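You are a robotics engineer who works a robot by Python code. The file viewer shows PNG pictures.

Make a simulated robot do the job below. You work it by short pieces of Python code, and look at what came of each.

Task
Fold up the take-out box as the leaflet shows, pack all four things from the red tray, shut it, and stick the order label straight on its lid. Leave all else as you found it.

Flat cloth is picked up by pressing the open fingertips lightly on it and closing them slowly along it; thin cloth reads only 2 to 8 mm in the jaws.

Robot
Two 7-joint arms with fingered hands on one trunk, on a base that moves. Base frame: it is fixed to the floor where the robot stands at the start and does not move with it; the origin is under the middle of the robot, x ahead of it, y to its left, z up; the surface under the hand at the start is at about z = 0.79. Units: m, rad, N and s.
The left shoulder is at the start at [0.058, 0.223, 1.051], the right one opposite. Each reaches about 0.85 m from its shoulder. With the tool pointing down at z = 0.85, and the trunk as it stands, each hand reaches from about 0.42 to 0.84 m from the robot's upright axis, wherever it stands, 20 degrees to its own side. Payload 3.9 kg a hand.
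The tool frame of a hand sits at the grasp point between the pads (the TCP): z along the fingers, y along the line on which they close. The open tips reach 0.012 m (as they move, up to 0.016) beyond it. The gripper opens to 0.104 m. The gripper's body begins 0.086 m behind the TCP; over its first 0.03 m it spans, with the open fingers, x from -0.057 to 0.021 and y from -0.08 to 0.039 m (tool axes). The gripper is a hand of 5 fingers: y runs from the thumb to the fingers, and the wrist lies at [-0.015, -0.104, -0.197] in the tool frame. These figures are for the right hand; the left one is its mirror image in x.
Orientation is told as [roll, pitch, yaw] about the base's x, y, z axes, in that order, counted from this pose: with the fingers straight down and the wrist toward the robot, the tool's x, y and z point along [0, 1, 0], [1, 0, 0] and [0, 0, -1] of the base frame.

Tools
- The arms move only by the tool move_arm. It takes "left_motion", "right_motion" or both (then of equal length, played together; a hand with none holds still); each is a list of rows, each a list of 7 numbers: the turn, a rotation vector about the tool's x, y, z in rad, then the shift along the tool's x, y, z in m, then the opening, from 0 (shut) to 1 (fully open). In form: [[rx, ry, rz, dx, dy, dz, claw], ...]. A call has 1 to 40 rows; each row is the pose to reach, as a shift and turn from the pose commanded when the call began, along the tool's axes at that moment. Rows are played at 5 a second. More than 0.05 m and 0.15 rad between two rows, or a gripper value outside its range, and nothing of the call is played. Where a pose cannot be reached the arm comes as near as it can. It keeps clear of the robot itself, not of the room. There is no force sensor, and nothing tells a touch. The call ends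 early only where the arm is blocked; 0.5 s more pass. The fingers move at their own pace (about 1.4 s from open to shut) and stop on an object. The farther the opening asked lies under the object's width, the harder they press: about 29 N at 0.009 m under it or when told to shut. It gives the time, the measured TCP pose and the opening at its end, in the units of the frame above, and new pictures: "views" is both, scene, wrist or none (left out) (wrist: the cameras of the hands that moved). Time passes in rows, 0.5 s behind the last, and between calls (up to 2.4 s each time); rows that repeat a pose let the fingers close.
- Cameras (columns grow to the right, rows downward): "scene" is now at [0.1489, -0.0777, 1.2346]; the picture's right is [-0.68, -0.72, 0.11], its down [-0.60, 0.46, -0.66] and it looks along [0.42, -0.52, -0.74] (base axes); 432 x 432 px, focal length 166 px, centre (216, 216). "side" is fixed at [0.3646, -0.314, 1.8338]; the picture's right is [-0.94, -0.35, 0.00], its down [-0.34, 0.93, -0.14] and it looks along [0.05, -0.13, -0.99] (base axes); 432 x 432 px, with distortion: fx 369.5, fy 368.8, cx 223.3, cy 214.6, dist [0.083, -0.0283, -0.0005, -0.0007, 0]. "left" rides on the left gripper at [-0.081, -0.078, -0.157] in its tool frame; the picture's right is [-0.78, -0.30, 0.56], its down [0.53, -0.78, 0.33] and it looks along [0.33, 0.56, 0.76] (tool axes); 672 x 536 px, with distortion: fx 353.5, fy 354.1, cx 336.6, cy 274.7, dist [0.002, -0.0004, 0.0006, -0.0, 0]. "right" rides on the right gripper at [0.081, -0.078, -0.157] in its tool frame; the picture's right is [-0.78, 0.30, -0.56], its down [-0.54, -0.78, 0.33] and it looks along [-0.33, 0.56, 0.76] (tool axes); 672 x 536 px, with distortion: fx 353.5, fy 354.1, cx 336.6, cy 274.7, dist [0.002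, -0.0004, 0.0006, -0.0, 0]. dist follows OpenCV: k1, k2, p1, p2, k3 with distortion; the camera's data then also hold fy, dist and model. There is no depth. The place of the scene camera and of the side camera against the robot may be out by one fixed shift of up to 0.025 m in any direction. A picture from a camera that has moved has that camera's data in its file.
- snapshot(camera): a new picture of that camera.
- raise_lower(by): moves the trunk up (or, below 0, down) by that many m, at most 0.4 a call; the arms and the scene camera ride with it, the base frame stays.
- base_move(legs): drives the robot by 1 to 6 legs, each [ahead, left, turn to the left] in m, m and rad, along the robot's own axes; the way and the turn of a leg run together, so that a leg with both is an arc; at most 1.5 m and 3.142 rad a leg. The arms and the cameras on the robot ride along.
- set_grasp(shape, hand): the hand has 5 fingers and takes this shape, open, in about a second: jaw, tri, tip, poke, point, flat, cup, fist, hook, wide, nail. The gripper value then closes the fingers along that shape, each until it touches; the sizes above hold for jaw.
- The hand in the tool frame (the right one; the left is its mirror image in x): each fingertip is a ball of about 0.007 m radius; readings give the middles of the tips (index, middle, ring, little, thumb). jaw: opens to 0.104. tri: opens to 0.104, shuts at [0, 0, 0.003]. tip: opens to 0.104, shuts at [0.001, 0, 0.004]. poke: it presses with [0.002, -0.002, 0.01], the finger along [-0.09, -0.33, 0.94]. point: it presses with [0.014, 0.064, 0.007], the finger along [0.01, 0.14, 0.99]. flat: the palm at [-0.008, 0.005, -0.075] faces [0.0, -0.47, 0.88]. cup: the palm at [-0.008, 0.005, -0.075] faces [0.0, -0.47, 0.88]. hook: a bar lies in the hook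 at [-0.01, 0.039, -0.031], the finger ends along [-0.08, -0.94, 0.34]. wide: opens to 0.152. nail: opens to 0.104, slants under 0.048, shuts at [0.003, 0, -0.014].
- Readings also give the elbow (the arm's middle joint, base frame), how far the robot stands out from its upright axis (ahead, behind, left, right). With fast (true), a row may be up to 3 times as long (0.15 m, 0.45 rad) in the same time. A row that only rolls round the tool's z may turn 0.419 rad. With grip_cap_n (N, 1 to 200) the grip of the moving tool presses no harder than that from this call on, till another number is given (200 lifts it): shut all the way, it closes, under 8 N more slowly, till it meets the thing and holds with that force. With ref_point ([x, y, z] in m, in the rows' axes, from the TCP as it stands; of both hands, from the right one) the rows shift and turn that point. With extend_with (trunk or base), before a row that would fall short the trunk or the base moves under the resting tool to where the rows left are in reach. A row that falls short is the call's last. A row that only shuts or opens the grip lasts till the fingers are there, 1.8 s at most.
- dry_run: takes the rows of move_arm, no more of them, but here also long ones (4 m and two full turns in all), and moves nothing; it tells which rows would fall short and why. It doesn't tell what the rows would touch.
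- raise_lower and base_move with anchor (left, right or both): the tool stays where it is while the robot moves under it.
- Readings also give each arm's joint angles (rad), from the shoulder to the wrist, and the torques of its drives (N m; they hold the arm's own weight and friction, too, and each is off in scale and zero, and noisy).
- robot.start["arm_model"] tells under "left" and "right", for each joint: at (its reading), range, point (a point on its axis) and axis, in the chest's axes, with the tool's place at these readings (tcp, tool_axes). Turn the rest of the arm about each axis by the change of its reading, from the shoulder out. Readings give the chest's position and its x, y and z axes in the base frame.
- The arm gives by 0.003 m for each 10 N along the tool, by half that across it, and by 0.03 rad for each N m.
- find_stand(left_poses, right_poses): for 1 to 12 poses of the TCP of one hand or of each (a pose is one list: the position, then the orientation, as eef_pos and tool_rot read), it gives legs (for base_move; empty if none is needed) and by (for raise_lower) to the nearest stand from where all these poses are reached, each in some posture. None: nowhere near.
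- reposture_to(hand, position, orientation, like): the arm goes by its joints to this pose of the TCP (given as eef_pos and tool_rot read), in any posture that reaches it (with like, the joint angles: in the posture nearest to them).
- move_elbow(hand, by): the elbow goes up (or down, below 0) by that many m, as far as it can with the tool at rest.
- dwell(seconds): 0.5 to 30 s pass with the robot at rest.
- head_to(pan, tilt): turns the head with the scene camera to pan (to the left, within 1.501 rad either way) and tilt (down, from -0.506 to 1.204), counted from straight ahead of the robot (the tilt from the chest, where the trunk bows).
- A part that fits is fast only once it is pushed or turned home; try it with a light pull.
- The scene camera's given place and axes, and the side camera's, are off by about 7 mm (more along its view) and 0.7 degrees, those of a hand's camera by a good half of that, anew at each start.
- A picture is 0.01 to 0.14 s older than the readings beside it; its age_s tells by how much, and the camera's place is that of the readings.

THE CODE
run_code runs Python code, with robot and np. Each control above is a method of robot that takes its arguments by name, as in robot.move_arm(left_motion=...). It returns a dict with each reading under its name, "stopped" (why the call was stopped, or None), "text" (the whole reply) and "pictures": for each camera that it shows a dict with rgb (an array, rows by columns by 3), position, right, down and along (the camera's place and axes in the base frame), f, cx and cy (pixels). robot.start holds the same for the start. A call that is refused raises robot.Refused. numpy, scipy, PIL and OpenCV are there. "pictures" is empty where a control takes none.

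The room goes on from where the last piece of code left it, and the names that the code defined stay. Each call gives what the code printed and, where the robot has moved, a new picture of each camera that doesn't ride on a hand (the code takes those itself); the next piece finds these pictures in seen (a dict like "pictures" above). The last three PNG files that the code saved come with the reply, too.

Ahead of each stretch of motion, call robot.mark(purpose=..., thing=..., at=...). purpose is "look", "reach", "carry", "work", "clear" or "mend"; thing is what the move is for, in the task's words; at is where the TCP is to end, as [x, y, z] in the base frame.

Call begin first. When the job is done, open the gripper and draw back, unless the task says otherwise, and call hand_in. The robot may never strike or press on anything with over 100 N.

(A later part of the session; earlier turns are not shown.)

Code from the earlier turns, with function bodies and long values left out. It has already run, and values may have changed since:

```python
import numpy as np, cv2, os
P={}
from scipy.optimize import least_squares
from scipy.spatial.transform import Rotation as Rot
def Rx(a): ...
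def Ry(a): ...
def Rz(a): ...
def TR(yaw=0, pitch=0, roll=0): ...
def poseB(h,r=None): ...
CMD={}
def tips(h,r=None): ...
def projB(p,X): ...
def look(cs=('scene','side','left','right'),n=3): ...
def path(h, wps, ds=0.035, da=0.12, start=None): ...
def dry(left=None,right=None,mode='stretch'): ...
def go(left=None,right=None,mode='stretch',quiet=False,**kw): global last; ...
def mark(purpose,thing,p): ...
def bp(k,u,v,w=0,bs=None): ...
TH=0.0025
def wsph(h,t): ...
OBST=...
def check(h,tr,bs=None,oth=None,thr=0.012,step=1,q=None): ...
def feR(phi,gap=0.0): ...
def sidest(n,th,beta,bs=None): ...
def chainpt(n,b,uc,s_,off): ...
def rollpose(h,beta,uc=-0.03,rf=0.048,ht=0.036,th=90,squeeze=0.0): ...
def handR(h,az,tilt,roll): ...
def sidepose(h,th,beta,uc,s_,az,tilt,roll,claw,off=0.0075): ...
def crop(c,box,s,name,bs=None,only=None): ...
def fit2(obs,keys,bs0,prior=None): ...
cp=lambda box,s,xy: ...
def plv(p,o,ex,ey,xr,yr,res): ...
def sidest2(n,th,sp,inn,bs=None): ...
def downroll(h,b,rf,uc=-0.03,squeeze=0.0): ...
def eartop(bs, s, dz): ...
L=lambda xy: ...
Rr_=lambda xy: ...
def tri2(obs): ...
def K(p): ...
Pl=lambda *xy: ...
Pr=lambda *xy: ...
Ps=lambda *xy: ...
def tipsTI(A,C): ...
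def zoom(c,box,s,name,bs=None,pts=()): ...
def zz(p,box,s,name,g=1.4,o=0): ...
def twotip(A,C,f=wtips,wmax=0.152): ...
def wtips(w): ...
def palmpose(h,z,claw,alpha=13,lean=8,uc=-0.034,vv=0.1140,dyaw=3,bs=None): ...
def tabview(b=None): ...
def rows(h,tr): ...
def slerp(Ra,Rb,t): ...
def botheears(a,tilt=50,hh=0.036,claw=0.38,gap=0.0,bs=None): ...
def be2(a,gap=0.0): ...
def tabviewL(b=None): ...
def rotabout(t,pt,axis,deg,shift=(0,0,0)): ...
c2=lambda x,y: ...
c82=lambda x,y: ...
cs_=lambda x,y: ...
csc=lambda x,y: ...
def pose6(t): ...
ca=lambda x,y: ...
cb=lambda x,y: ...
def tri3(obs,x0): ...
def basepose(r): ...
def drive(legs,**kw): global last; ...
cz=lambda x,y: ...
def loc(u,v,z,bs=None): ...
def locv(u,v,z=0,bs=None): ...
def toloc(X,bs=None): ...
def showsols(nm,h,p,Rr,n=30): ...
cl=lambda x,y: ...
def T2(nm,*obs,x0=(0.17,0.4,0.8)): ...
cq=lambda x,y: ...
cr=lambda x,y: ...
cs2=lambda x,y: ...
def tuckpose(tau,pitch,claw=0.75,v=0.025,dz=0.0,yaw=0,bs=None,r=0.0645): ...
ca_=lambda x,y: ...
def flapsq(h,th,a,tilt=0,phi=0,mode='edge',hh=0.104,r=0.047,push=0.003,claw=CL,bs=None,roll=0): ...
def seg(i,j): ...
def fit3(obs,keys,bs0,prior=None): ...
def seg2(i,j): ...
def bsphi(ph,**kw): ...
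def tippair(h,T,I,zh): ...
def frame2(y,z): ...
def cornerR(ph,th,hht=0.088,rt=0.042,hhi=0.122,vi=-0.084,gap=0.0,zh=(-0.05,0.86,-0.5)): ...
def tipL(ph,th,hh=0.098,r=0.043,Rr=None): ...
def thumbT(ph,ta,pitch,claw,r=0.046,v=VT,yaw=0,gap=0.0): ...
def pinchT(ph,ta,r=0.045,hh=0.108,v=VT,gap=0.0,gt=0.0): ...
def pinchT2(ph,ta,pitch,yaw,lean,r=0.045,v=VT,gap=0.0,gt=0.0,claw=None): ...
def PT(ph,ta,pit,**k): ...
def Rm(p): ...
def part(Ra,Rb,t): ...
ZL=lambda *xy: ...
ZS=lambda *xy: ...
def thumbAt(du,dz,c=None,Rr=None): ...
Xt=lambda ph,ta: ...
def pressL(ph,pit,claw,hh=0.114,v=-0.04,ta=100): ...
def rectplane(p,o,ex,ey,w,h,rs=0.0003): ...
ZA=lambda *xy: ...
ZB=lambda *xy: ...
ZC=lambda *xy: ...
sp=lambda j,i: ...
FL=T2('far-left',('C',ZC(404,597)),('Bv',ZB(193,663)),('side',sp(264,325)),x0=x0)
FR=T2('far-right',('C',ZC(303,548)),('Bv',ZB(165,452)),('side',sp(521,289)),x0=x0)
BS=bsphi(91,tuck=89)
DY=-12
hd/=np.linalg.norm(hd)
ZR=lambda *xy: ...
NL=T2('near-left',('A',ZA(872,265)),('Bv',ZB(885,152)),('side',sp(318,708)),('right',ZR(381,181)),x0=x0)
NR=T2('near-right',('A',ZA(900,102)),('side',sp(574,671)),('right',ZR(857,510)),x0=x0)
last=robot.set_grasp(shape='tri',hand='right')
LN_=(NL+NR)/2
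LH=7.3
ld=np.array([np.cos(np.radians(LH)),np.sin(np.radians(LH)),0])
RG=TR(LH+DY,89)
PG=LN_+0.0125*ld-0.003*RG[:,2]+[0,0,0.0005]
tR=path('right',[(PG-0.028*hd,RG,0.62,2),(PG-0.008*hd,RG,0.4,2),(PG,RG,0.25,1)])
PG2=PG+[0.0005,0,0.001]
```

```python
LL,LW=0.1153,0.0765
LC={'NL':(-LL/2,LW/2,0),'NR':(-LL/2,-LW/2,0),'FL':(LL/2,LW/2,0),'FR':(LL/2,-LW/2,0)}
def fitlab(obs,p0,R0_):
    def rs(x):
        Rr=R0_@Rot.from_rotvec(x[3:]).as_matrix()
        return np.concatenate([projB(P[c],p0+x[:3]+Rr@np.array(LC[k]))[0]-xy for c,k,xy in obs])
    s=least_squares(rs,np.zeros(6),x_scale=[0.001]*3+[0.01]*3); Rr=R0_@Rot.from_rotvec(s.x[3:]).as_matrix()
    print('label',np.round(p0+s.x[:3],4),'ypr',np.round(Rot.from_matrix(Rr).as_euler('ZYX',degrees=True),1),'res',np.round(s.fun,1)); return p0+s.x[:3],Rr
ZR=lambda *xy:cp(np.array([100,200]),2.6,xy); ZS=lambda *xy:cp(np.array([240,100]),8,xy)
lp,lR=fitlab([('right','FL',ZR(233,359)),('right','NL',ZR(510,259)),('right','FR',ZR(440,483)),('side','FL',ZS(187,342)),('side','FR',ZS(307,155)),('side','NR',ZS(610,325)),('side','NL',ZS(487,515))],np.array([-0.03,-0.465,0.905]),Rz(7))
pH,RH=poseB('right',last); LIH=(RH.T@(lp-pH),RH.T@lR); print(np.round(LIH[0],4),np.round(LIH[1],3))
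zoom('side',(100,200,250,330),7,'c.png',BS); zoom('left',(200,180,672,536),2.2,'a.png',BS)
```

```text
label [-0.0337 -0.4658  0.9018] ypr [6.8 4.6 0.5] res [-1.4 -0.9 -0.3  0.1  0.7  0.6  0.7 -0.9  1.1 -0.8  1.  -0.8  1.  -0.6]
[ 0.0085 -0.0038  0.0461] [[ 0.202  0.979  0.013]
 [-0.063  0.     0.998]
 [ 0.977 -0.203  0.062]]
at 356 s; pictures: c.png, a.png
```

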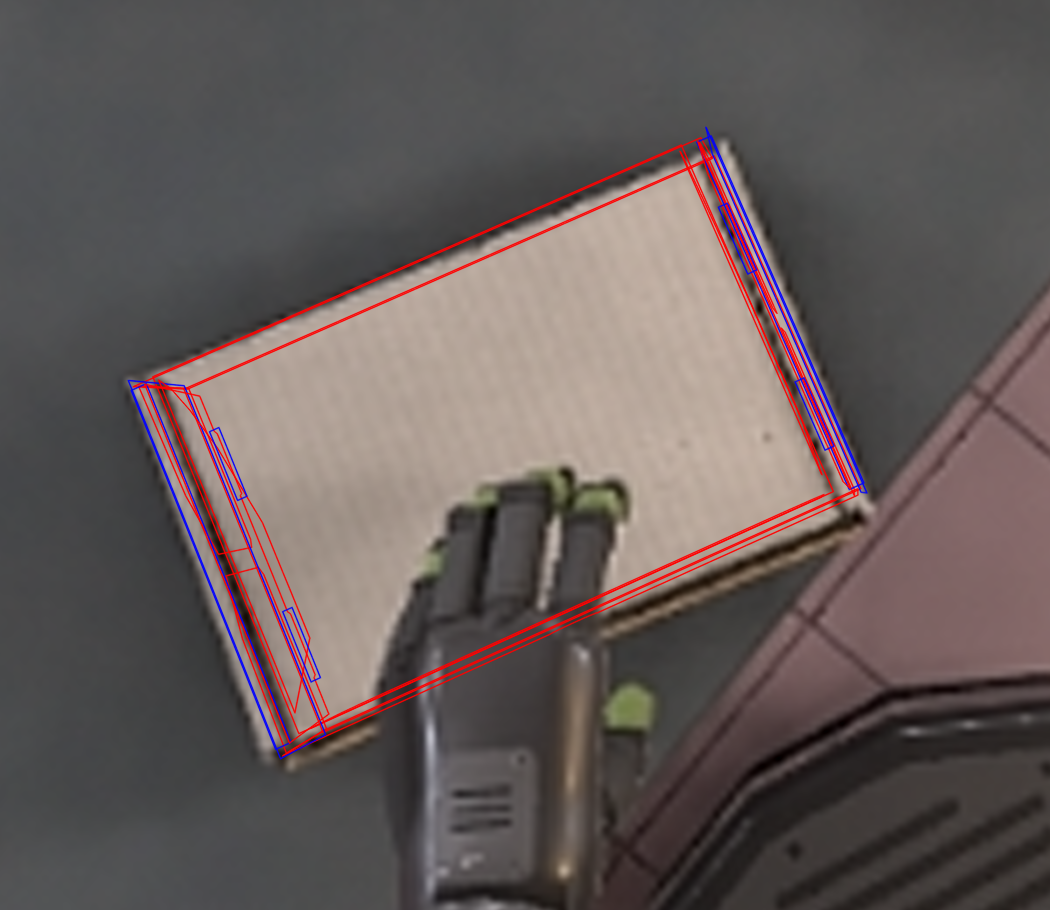

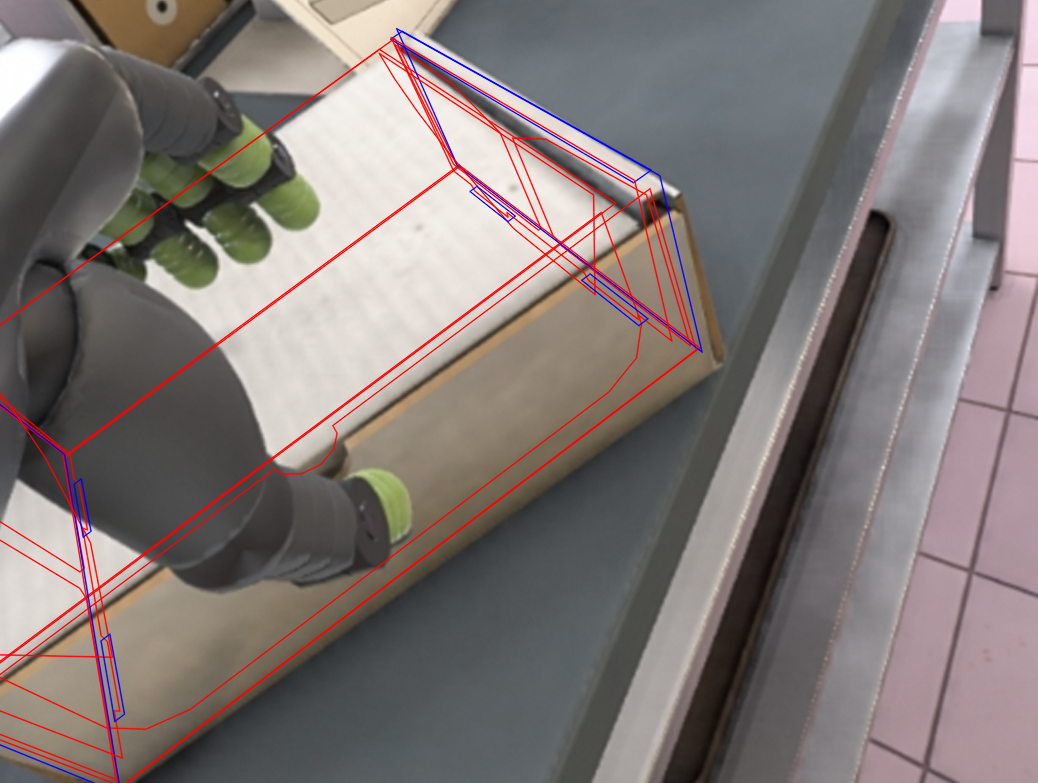

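```python
ZS=lambda *xy:cp(np.array([100,200]),7,xy); ZL=lambda *xy:cp(np.array([200,180]),2.2,xy)
obs=[('side','soL',(0.0753,0.1965,-TH),ZS(125,381)),('side','soR',(0.0753,-0.1965,-TH),ZS(727,140)),('side','soR',(-0.0753,-0.1965,-TH),ZS(877,512)),('side','soL',(-0.0753,0.1965,-TH),ZS(265,752)),
('side','lid',(0.2955,0.1074,-TH),ZS(295,738)),('side','lid',(0.2955,-0.1074,-TH),ZS(840,514)),
('left','soR',(-0.0753,-0.1965,-TH),ZL(683,195)),('left','base',(-0.0753,-0.1185,-TH),ZL(723,362)),('left','soR',(0.0753,-0.1965,-TH),ZL(418,33)),('left','lid',(0.2955,-0.1074,-TH),ZL(640,226)),('left','front',(-0.1515,-0.0095,-TH),ZL(347,447))]
b9=fit2(obs,['u','v','yaw','lid','back','front','soL','soR'],BS,prior={'back':(90,1),'front':(89,1),'soL':(90,1),'soR':(89,1)})
print(b9['lid']+b9['back']-90,[np.round(toloc(bp('lid',x,0,-TH,b9),b9),4) for x in (0.1525,0.2955)])
zoom('side',(100,200,250,330),7,'c.png',b9); zoom('left',(200,180,672,536),2.2,'a.png',b9)
```

```text
{'u': -0.0003, 'v': -0.0194, 'yaw': -28.3, 'lid': 92.6, 'back': 90.9, 'front': 88.3, 'soL': 89.4, 'soR': 90.1} res [ 0.9 -0.3 -0.2  0.3 -0.5  0.3  0.7  1.5  0.9 -0.6  0.2 -0.4 -0.8 -2.2  2.5  2.2 -1.7 -2.7 -0.4  0.  -1.4  0.4  0.9 -0.7 -0.6  1.1]
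93.50523827685868 [array([ 0.0727, -0.    ,  0.8722]), array([-0.0701,  0.    ,  0.8634])]
at 356 s; pictures: c.png, a.png
```

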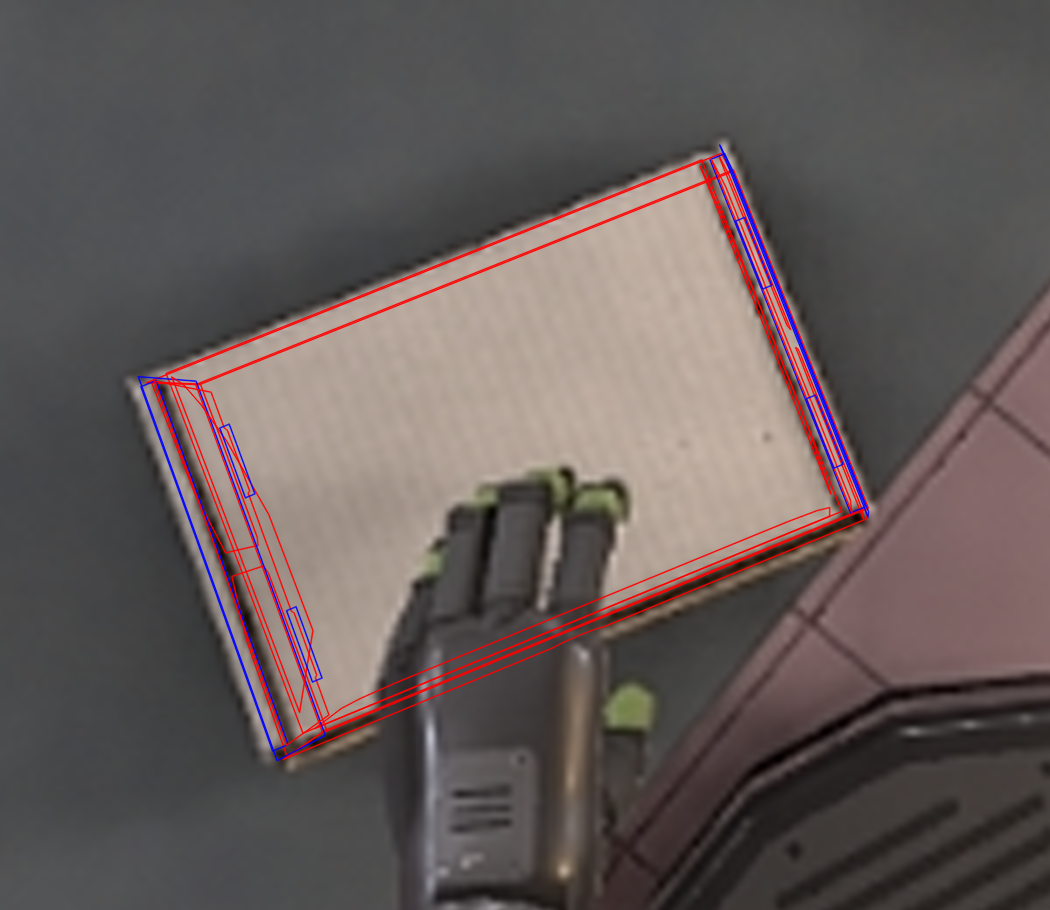

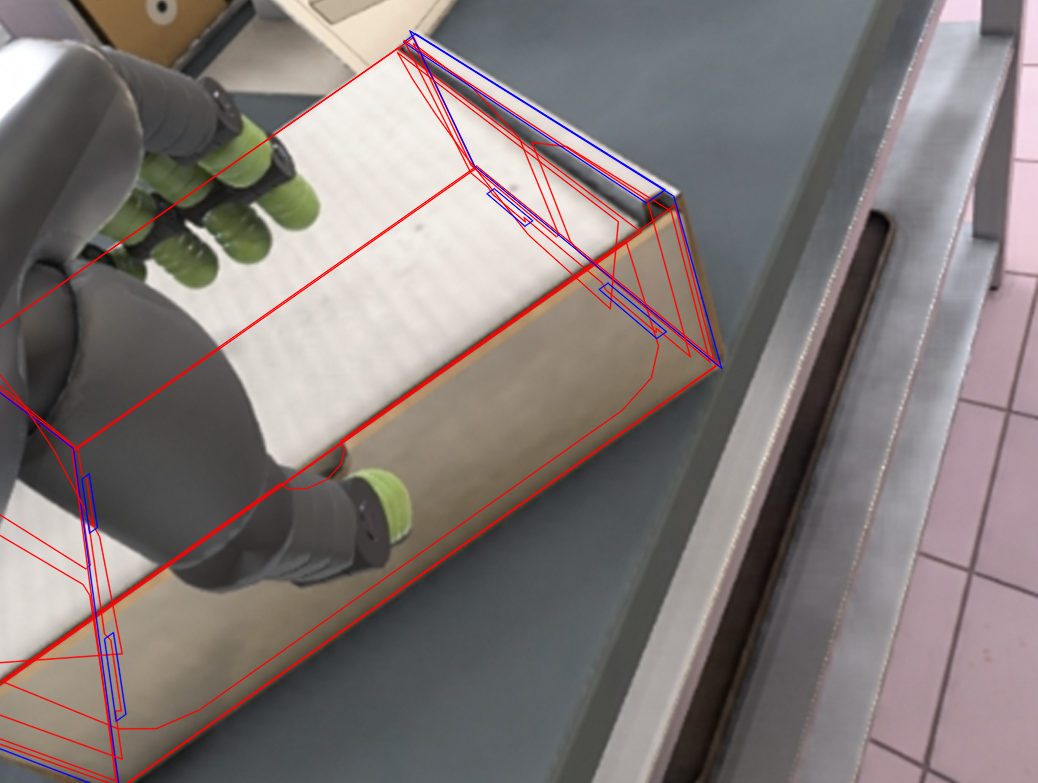

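```python
BS=dict(b9,lid=b9['lid']-0.5)
OBST.pop('label',None)
LV=-0.015; UF=0.059
def lidz(u,bs=None):
    a,b=[toloc(bp('lid',x,0,-TH,bs)) for x in (0.1525,0.2955)]; return a[2]+(b[2]-a[2])*(u-a[0])/(b[0]-a[0])
def labpose(al,dz,du=0,dv=0,dyaw=0):
    Rl=Rz(BS['yaw']+dyaw)@Ry(al); far=loc(UF+du,LV+dv,lidz(UF)+dz); return far-Rl@np.array([LL/2,0,0]),Rl
def handfor(lp,Rl,claw=0.0):
    Rh=Rl@LIH[1].T; return (lp-Rh@LIH[0],Rh,claw)
hov=handfor(*labpose(16,0.018)); plc=handfor(*labpose(17,0.0))
print(np.round(toloc(plc[0]),4),np.round(plc[1][:,2]@Rz(BS['yaw']),2))
RLb=Rz(BS['yaw'])@TR(-80,6)
def beak(u,v,z,claw=0.08):   # u,v,z: centre of the index tip
    return (loc(u,v,z)-RLb@np.array([-0.006,0.052*claw+0.007,0.0035]),RLb,claw)
lhov=beak(0.04,0.075,0.93)
pR,RR=CMD['right']; pL,RL_=CMD['left']
tR=path('right',[(np.array([-0.085,-0.40,0.93]),part(RR,hov[1],0.12),0,3),(np.array([-0.085,-0.18,0.95]),part(RR,hov[1],0.7),0,6),(hov[0]+locv(-0.005,-0.04,0.02),hov[1],0,4),(*hov,2)])
tL=path('left',[(loc(-0.04,0.03,0.93),part(RL_,RLb,0.35),0.45,4),(*lhov,6)]); tL+=[tL[-1]]*(len(tR)-len(tL))
print(len(tR)); check('right',tR+[plc],BS,tL,thr=0.02); check('left',tL[:10],BS,thr=0.015)
check('left',[beak(0.04,LV-0.01,0.885)],BS,plc,thr=0.05)
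r=dry(tL+[beak(0.04,LV-0.01,0.885)],tR+[plc])
```

```text
[-0.0409 -0.014   0.9029] [ 0.95 -0.2  -0.23]
15
  15 [-0.043 -0.012  0.903]  front:th2 9,th1 15,thT 15; lid:th2 13,thT 15; tuck:th2 15,thT 18
  q end [ 0.14  0.03 -1.02  1.68  1.26  1.29 -1.64]
  q end [ 1.61  0.64 -1.67  1.39  2.19 -0.96 -0.98]
  0 [ 0.032 -0.051  0.887]  back:ringT 11,midT 14,mid2 21,ring2 21; lid:thT 5,midT 6,indT 8,ringT 9
  q end [ 1.14  0.35 -1.04  1.36  1.52 -1.2  -0.72]
16 rows: every row is in reach
left fingertips at the last pose, as now bent (base frame): [[0.478, -0.336, 0.888], [0.492, -0.346, 0.887], [0.505, -0.357, 0.892], [0.517, -0.366, 0.904], [0.532, -0.277, 0.88]]
right fingertips at the last pose, as now bent (base frame): [[0.458, -0.247, 0.906], [0.444, -0.256, 0.908], [0.395, -0.204, 0.914], [0.382, -0.206, 0.916], [0.449, -0.249, 0.897]]
at 356 s; pictures: scene, side
```

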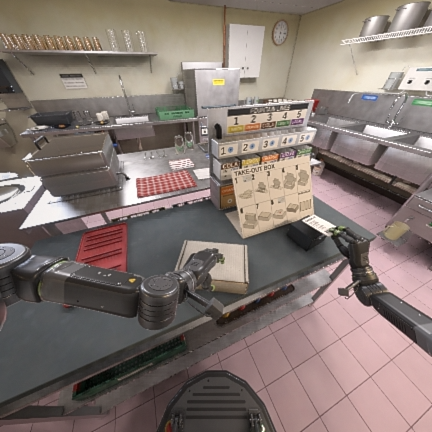

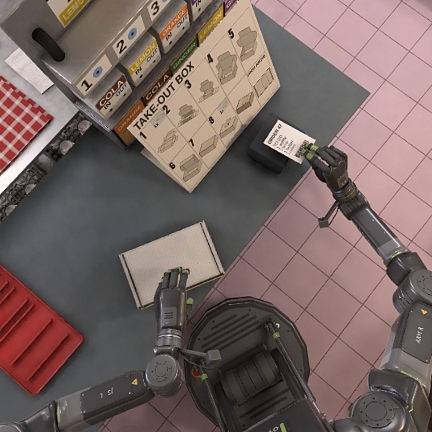

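```python
RLb=Rz(BS['yaw'])@TR(-62,6)
lhov=beak(0.045,0.075,0.93)
tL=path('left',[(loc(-0.04,0.03,0.93),part(RL_,RLb,0.35),0.45,4),(*lhov,6)]); tL+=[tL[-1]]*(len(tR)-len(tL))
check('left',tL[:10],BS,thr=0.015); check('right',tR,BS,tL,thr=0.025)
mark('carry','order label',plc[0])
go(tL,tR)
look(n=1); look(n=5)
zoom('side',(100,200,250,330),7,'c.png'); zoom('left',(0,0,672,536),1.5,'a.png'); zoom('right',(0,0,672,536),1.5,'b.png')
```

```text
q end [ 1.72  0.7  -1.83  1.58  2.   -0.68 -0.52]
  0 [-0.081 -0.446  0.914]  printer:th2 23,thT 23
  14 [-0.043 -0.012  0.919]  front:th2 24
  q end [ 0.14  0.03 -1.02  1.72  1.26  1.28 -1.67]
t 360.7 stopped None
left pos [0.0808 0.0367 0.933 ] err [-0.1 -0.1  0.7] rot err [-0.1  0.1 -0. ] w 0.0068 elbow [-0.02  0.43  1.19] 
    q [1.794, 0.686, -1.934, 1.592, 2.084, -0.625, -0.557] tau [15.73, -0.9, 7.1, 0.07, 0.09, 0.61, -0.18]
right pos [-0.0443 -0.0131  0.9204] err [-0.9 -1.   1.2] rot err [-0.1  0.3  0. ] w 0.0002 elbow [-0.46 -0.07  0.83] 
    q [0.134, 0.035, -1.016, 1.733, 1.257, 1.269, -1.679] tau [6.41, -7.48, 0.13, 3.86, -1.01, -0.02, -0.01]
at 361 s; pictures: scene, side, c.png, a.png, b.png
```

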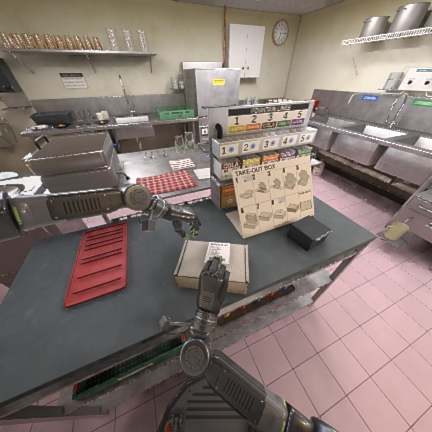

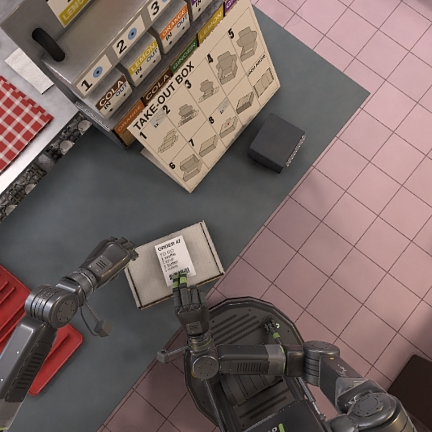

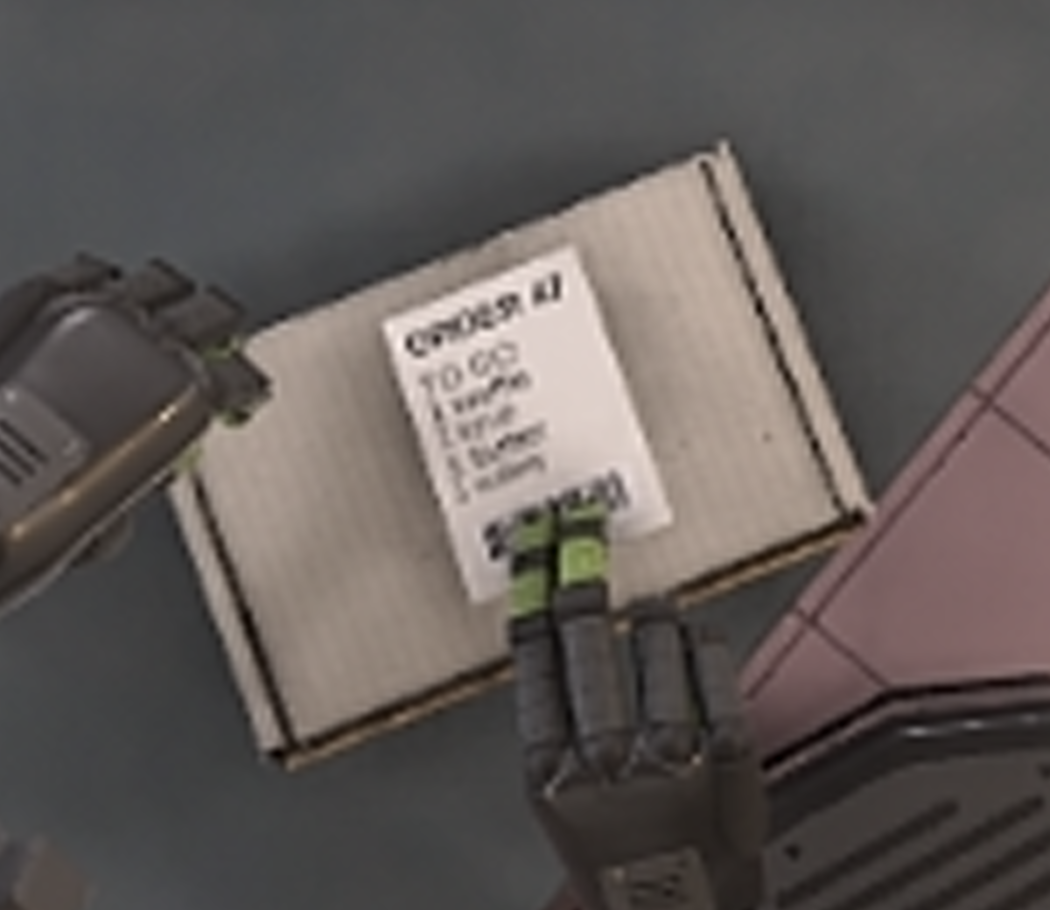

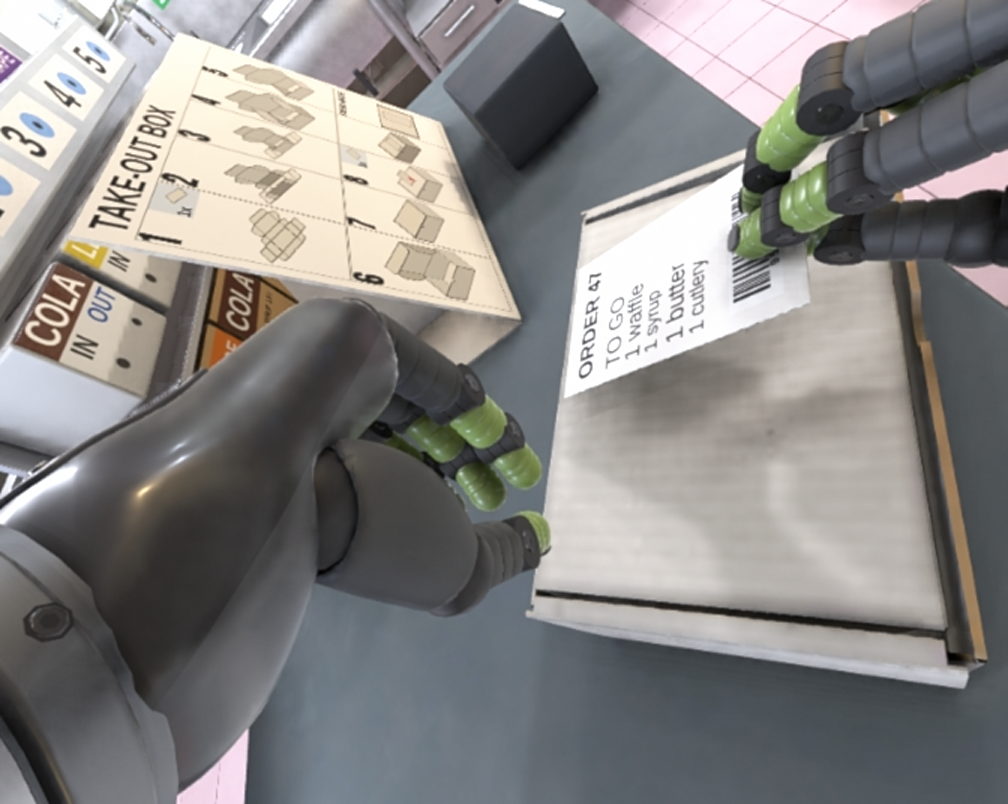

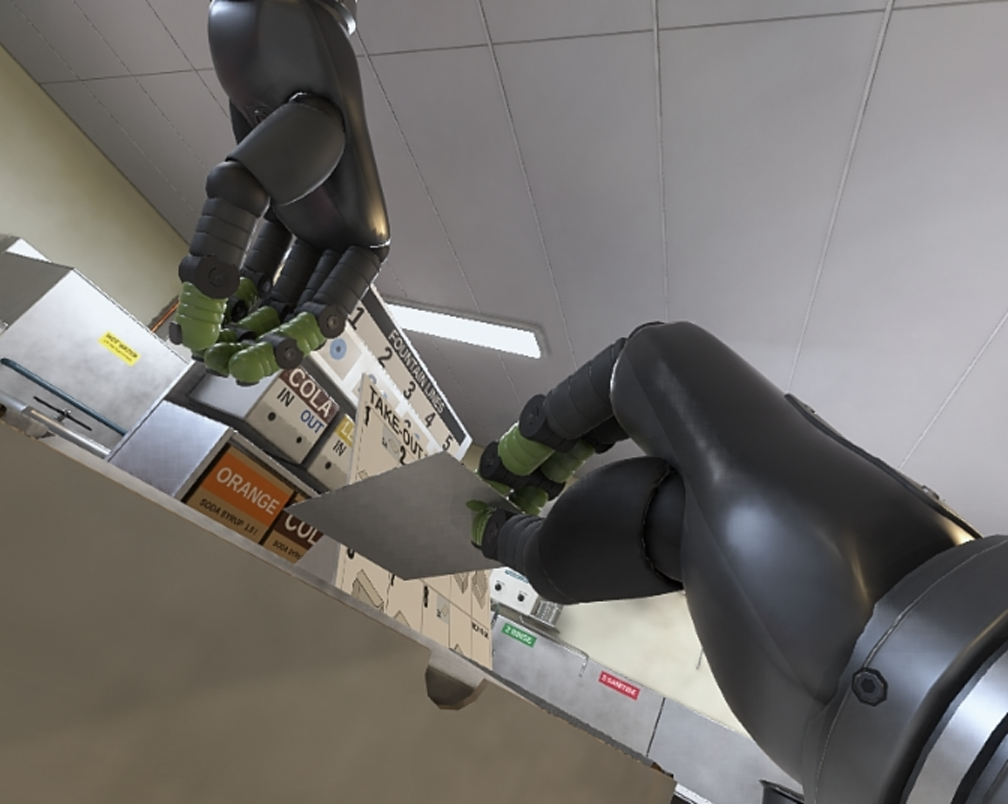

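```python
lp,lR=fitlab([('side','FL',ZS(382,320)),('side','FR',ZS(572,243)),('side','NR',ZS(675,520)),('side','NL',ZS(473,603)),('left','FL',Pl(565,397)),('left','FR',Pl(577,269)),('left','NL',Pl(809,303)),('right','FL',Pr(286,509)),('right','NL',Pr(444,451)),('right','FR',Pr(406,579))],*labpose(16,0.018))
obs=[('side','soR',(0.0753,-0.1965,-TH),ZS(727,140)),('side','soR',(-0.0753,-0.1965,-TH),ZS(877,512)),('side','soL',(-0.0753,0.1965,-TH),ZS(265,752)),
('side','lid',(0.2955,0.1074,-TH),ZS(295,738)),('side','lid',(0.2955,-0.1074,-TH),ZS(840,514)),('side','lid',(0.1525,-0.1074,-TH),ZS(700,160)),
('left','soL',(0.0753,0.1965,-TH),Pl(527,613)),('left','soL',(-0.0753,0.1965,-TH),Pl(965,688)),('left','soR',(0.0753,-0.1965,-TH),Pl(581,212)),('left','lid',(0.1525,0.1074,-TH),Pl(537,591)),('left','lid',(0.2955,0.1074,-TH),Pl(945,627)),('left','front',(-0.1515,0.0095,-TH),Pl(930,343))]
b10=fit2(obs,['u','v','yaw','lid','back','front','soL','soR'],BS,prior={'back':(90,1),'front':(89,1),'soL':(90,1),'soR':(89,1)})
print(b10['lid']+b10['back']-90,[np.round(toloc(bp('lid',x,0,-TH,b10),b10),4) for x in (0.1525,0.2955)])
for k in LC: print(k,np.round(toloc(lp+lR@np.array(LC[k]),b10),4))
zoom('left',(0,0,672,536),1.5,'a.png',b10)
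```

```text
label [-0.003  -0.0366  0.906 ] ypr [-28.6  17.1  -1.5] res [ 0.4 -0.9  0.8 -1.1  0.4 -0.3  0.2 -0.3 -2.2  0.3 -0.2 -0.8  1.   0.8 -2.   0.7  1.4 -0.6  0.6  0.8]
{'u': 0.001, 'v': -0.0186, 'yaw': -28.8, 'lid': 82.0, 'back': 92.7, 'front': 87.5, 'soL': 89.1, 'soR': 89.6} res [-0.2  0.4 -0.9  0.7 -0.5  1.2 -1.8  0.7 -0.3  1.   0.3  0.8 -3.2  2.7  1.7 -2.5  1.1 -1.  -1.4 -1.3 -0.3  0.8 -0.5 -0.2  2.7 -1.5 -0.9  0.6]
84.7400470487504 [array([ 0.0704, -0.    ,  0.8721]), array([-0.072 ,  0.    ,  0.8852])]
NL [-0.0504  0.0203  0.922 ]
NR [-0.0495 -0.0562  0.9239]
FL [0.0598 0.0207 0.8881]
FR [ 0.0607 -0.0557  0.89  ]
at 361 s; pictures: a.png
```

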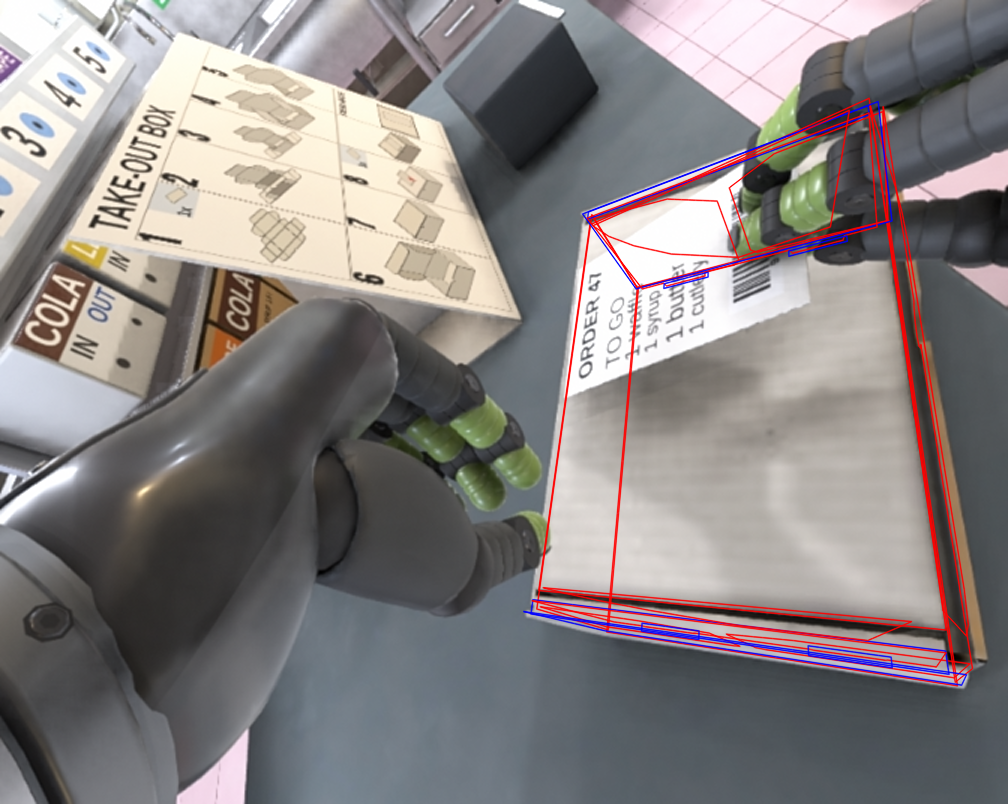

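```python
pH,RH=CMD['right']; LIH=(RH.T@(lp-pH),RH.T@lR)
BS=dict(BS,yaw=-28.5,u=0.0003,v=-0.019)
lpt,lRt=labpose(17,-0.0005,dv=-0.001)
plc=handfor(lpt,lRt); print(np.round(toloc(plc[0]),4),np.round(toloc(pH),4))
def gap_label(t,lp,lR):
    X,rr,N=wsph('left',t); Y=(X-lp)@lR; m=(np.abs(Y[:,0])<LL/2)&(np.abs(Y[:,1])<LW/2); d=Y[m,2]-rr[m]; i=d.argmin(); return d[i],N[m][i],np.round(Y[m][i],3)
t=beak(0.048,-0.028,0.89); d,n_,y_=gap_label(t,lpt,lRt); print(d,n_,y_)
zc=0.89-(d+0.002)/np.cos(np.radians(17)); lcon=beak(0.048,-0.028,zc); print(zc,gap_label(lcon,lpt,lRt))
tL=path('left',[(*beak(0.048,0.01,0.92),2),(*beak(0.048,-0.026,zc+0.012),2),(*lcon,2)])
tR=path('right',[(*plc,3)]); tR+=[tR[-1]]*3
check('left',tL,BS,tR,thr=0.012)
mark('carry','order label',plc[0]); ref0=last
go(tL,tR)
look(n=1); look(n=5)
zoom('side',(100,200,250,330),7,'c.png'); zoom('left',(200,100,672,536),2.2,'a.png'); zoom('right',(50,200,450,500),2.6,'b.png')
```

```text
[-0.0433 -0.0138  0.901 ] [-0.0417 -0.0148  0.9192]
0.004456865154934123 thT [0.037 0.011 0.011]
0.8832481093347363 (np.float64(-0.001999999999999993), np.str_('thT'), array([0.039, 0.011, 0.005]))
  4 [ 0.036 -0.054  0.892]  lid:midT 10,thT 10,indT 11
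  5 [ 0.035 -0.055  0.886]  back:midT 9,ringT 10; lid:midT 4,thT 4,indT 5,ringT 8
  q end [ 1.76  0.4  -2.05  1.52  1.96 -0.43 -0.31]
t 362.3 stopped None
left pos [ 0.0356 -0.0547  0.889 ] err [0.4 0.4 3.4] rot err [-0.2  0.   0.2] w 0.0069 elbow [-0.01  0.34  1.19] 
    q [1.773, 0.407, -2.047, 1.527, 1.965, -0.426, -0.305] tau [14.44, -1.63, 5.15, -0.08, -0.17, 0.25, -0.16]
right pos [-0.0451 -0.0126  0.9011] err [-0.8 -2.1  0.1] rot err [-0.   0.1 -0.3] w 0.0002 elbow [-0.46 -0.07  0.83] 
    q [0.129, 0.023, -1.021, 1.662, 1.229, 1.312, -1.597] tau [6.59, -6.92, 0.05, 4.21, -1.3, 0.04, 0.0]
at 362 s; pictures: scene, side, c.png, a.png, b.png
```

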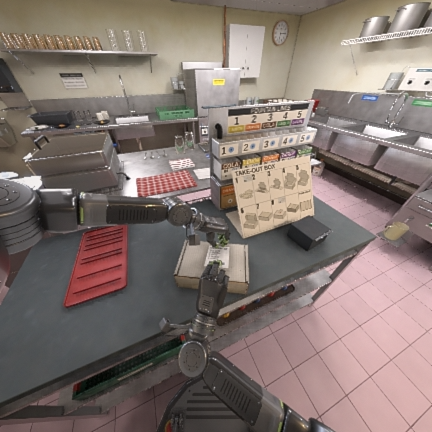

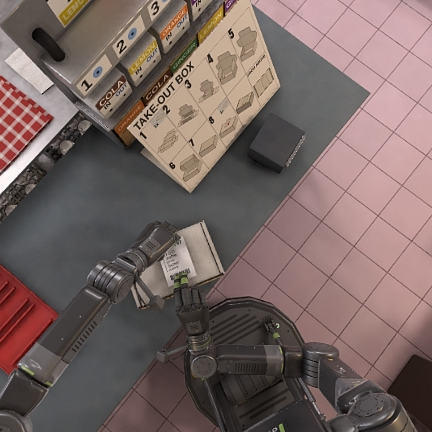

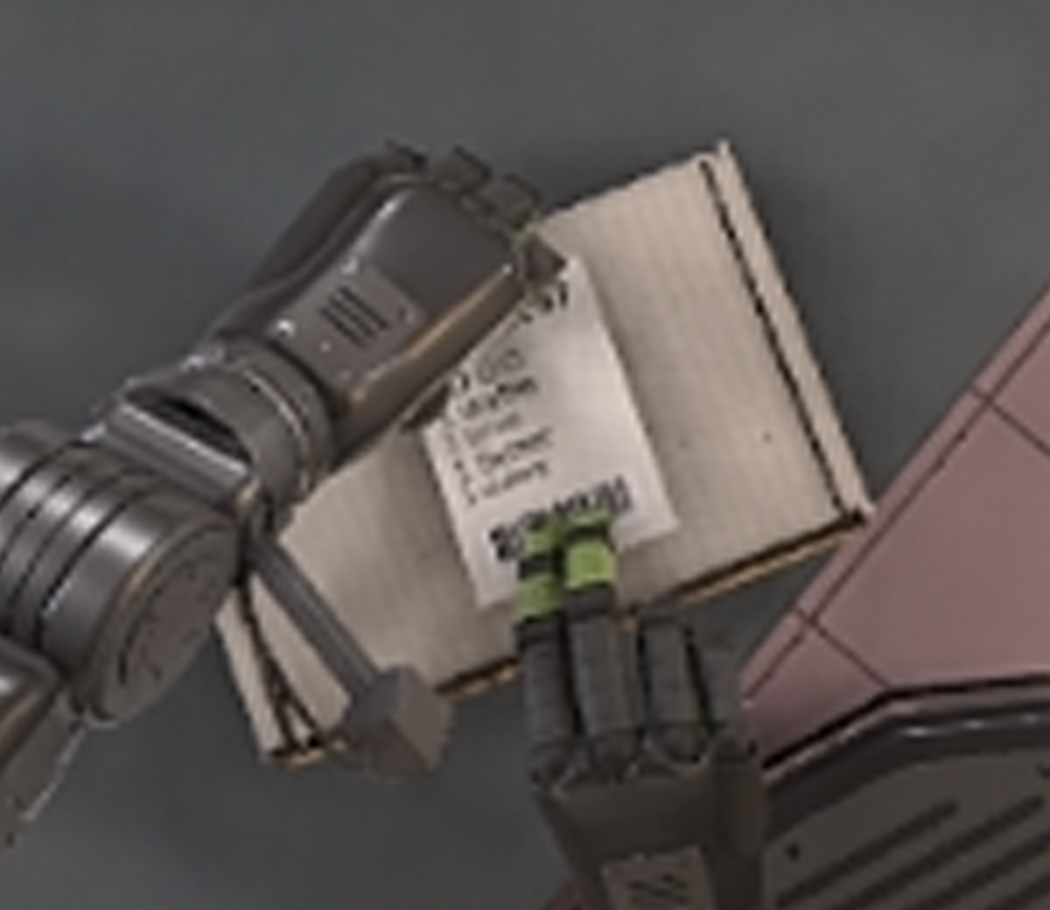

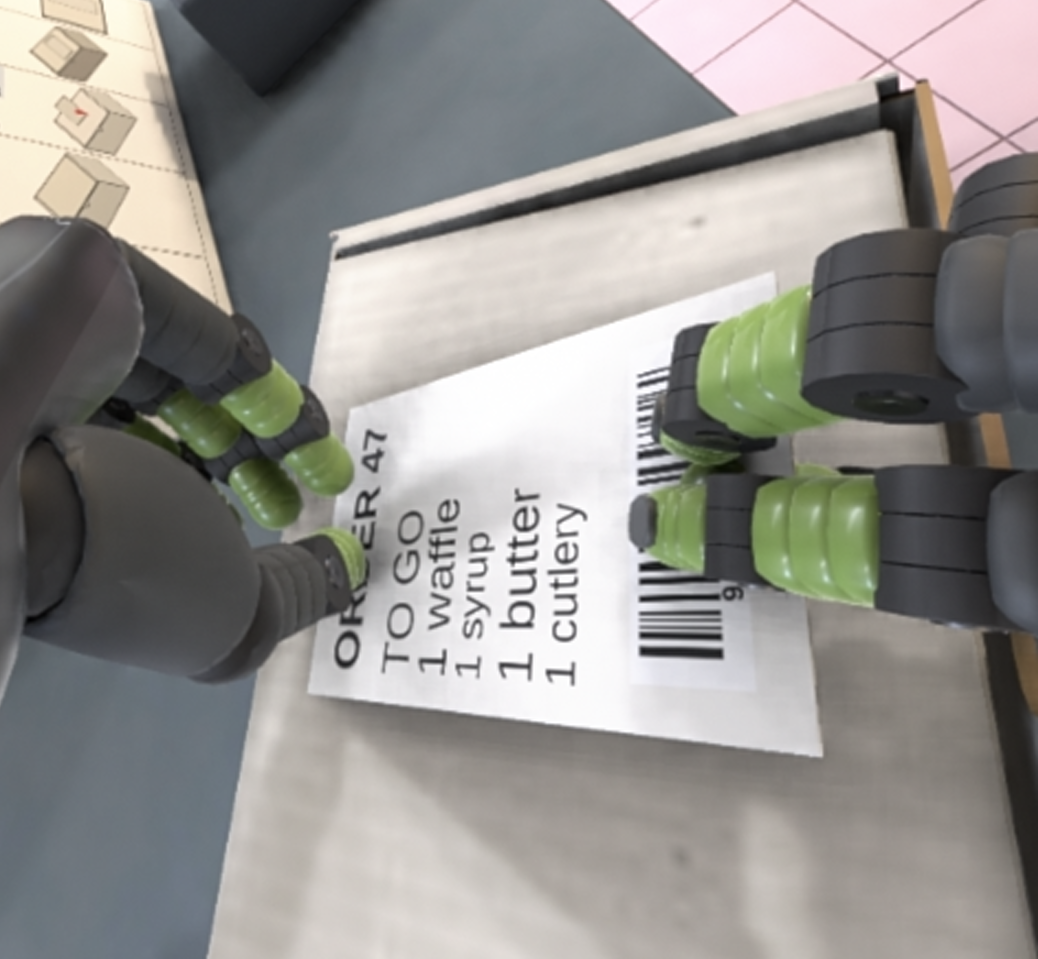

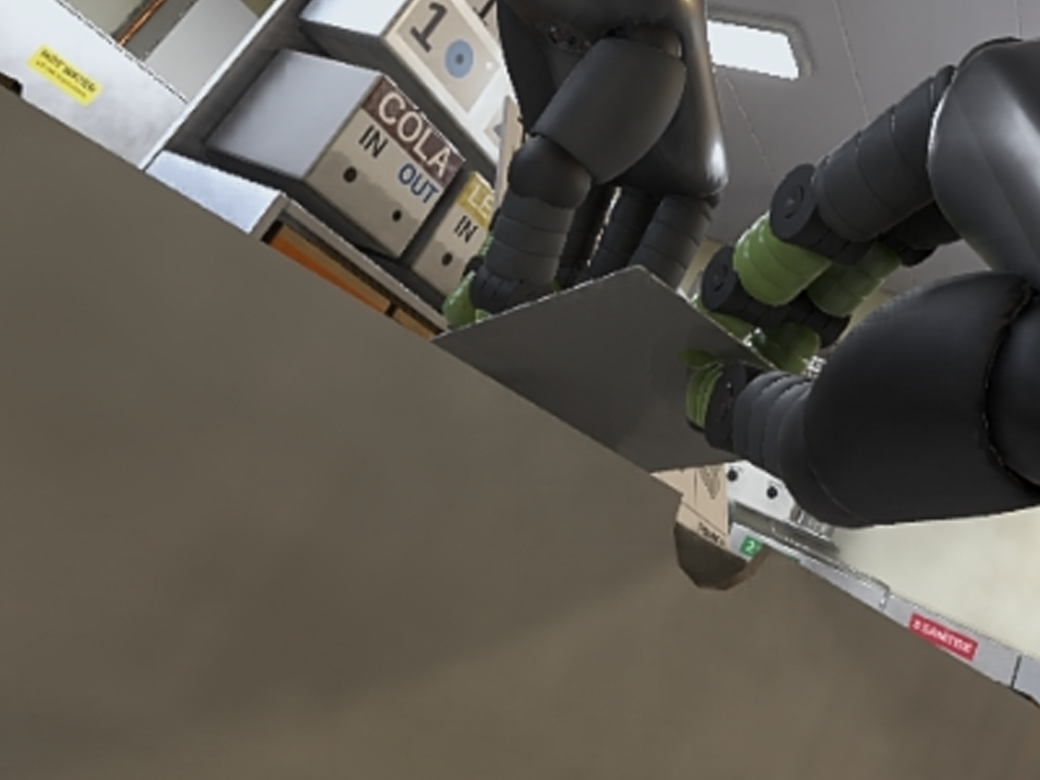

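```python
pR,RR=CMD['right']; pL,RL_=CMD['left']
tR=[(pR+[0,0,0.002],RR,0.08),(pR+[0,0,0.004],RR,0.16),(pR+locv(-0.007,0.001,0.005),RR,0.18),(pR+locv(-0.016,0.002,0.006),RR,0.2),(pR+locv(-0.030,0.003,0.008),RR,0.22),(pR+locv(-0.05,0.0,0.014),RR,0.25),(pR+locv(-0.065,-0.015,0.025),RR,0.3)]
tL=[(pL+[0,0,-d],RL_,0.08) for d in (0,0,0.0005,0.002,0.004,0.005,0.005)]
check('right',tR,BS,thr=0.01); r=dry(tL,tR)
if 'every row is in reach' in r['text']:
    mark('clear','order label',tR[-1][0])
    go(tL,tR)
    look(n=1); look(n=5)
    zoom('side',(100,200,250,330),7,'c.png'); zoom('left',(200,100,672,536),2.2,'a.png'); zoom('right',(50,200,450,500),2.6,'b.png')
```

```text
0 [-0.044 -0.011  0.903]  front:th2 6
  1 [-0.044 -0.011  0.905]  front:th2 6,thT 10
  2 [-0.05  -0.006  0.906]  front:th2 7,thT 8
  3 [-0.057 -0.001  0.907]  front:th2 8,thT 8
  q end [ 0.    0.08 -1.1   1.86  1.16  1.34 -1.71]
7 rows: every row is in reach
left fingertips at the last pose, as now bent (base frame): [[0.499, -0.321, 0.878], [0.515, -0.327, 0.878], [0.531, -0.333, 0.882], [0.544, -0.339, 0.894], [0.512, -0.303, 0.877]]
right fingertips at the last pose, as now bent (base frame): [[0.403, -0.207, 0.929], [0.388, -0.216, 0.931], [0.339, -0.163, 0.937], [0.326, -0.165, 0.937], [0.394, -0.208, 0.92]]
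t 364.9 stopped None
left pos [ 0.0353 -0.0542  0.8838] err [0.1 0.9 3.2] rot err [-0.1 -0.1  0.2] w 0.008 elbow [-0.01  0.34  1.19] 
    q [1.766, 0.405, -2.051, 1.525, 1.957, -0.421, -0.302] tau [14.75, -1.79, 4.69, 0.03, -0.27, 0.48, -0.18]
right pos [-0.1081  0.0062  0.9253] err [ 0.5 -1.1 -0.7] rot err [-0.1 -0.1 -0.2] w 0.0318 elbow [-0.51 -0.07  0.83] 
    q [0.002, 0.077, -1.101, 1.861, 1.155, 1.344, -1.707] tau [3.73, -6.22, -0.02, 3.91, -1.05, -0.13, 0.04]
at 365 s; pictures: scene, side, c.png, a.png, b.png
```

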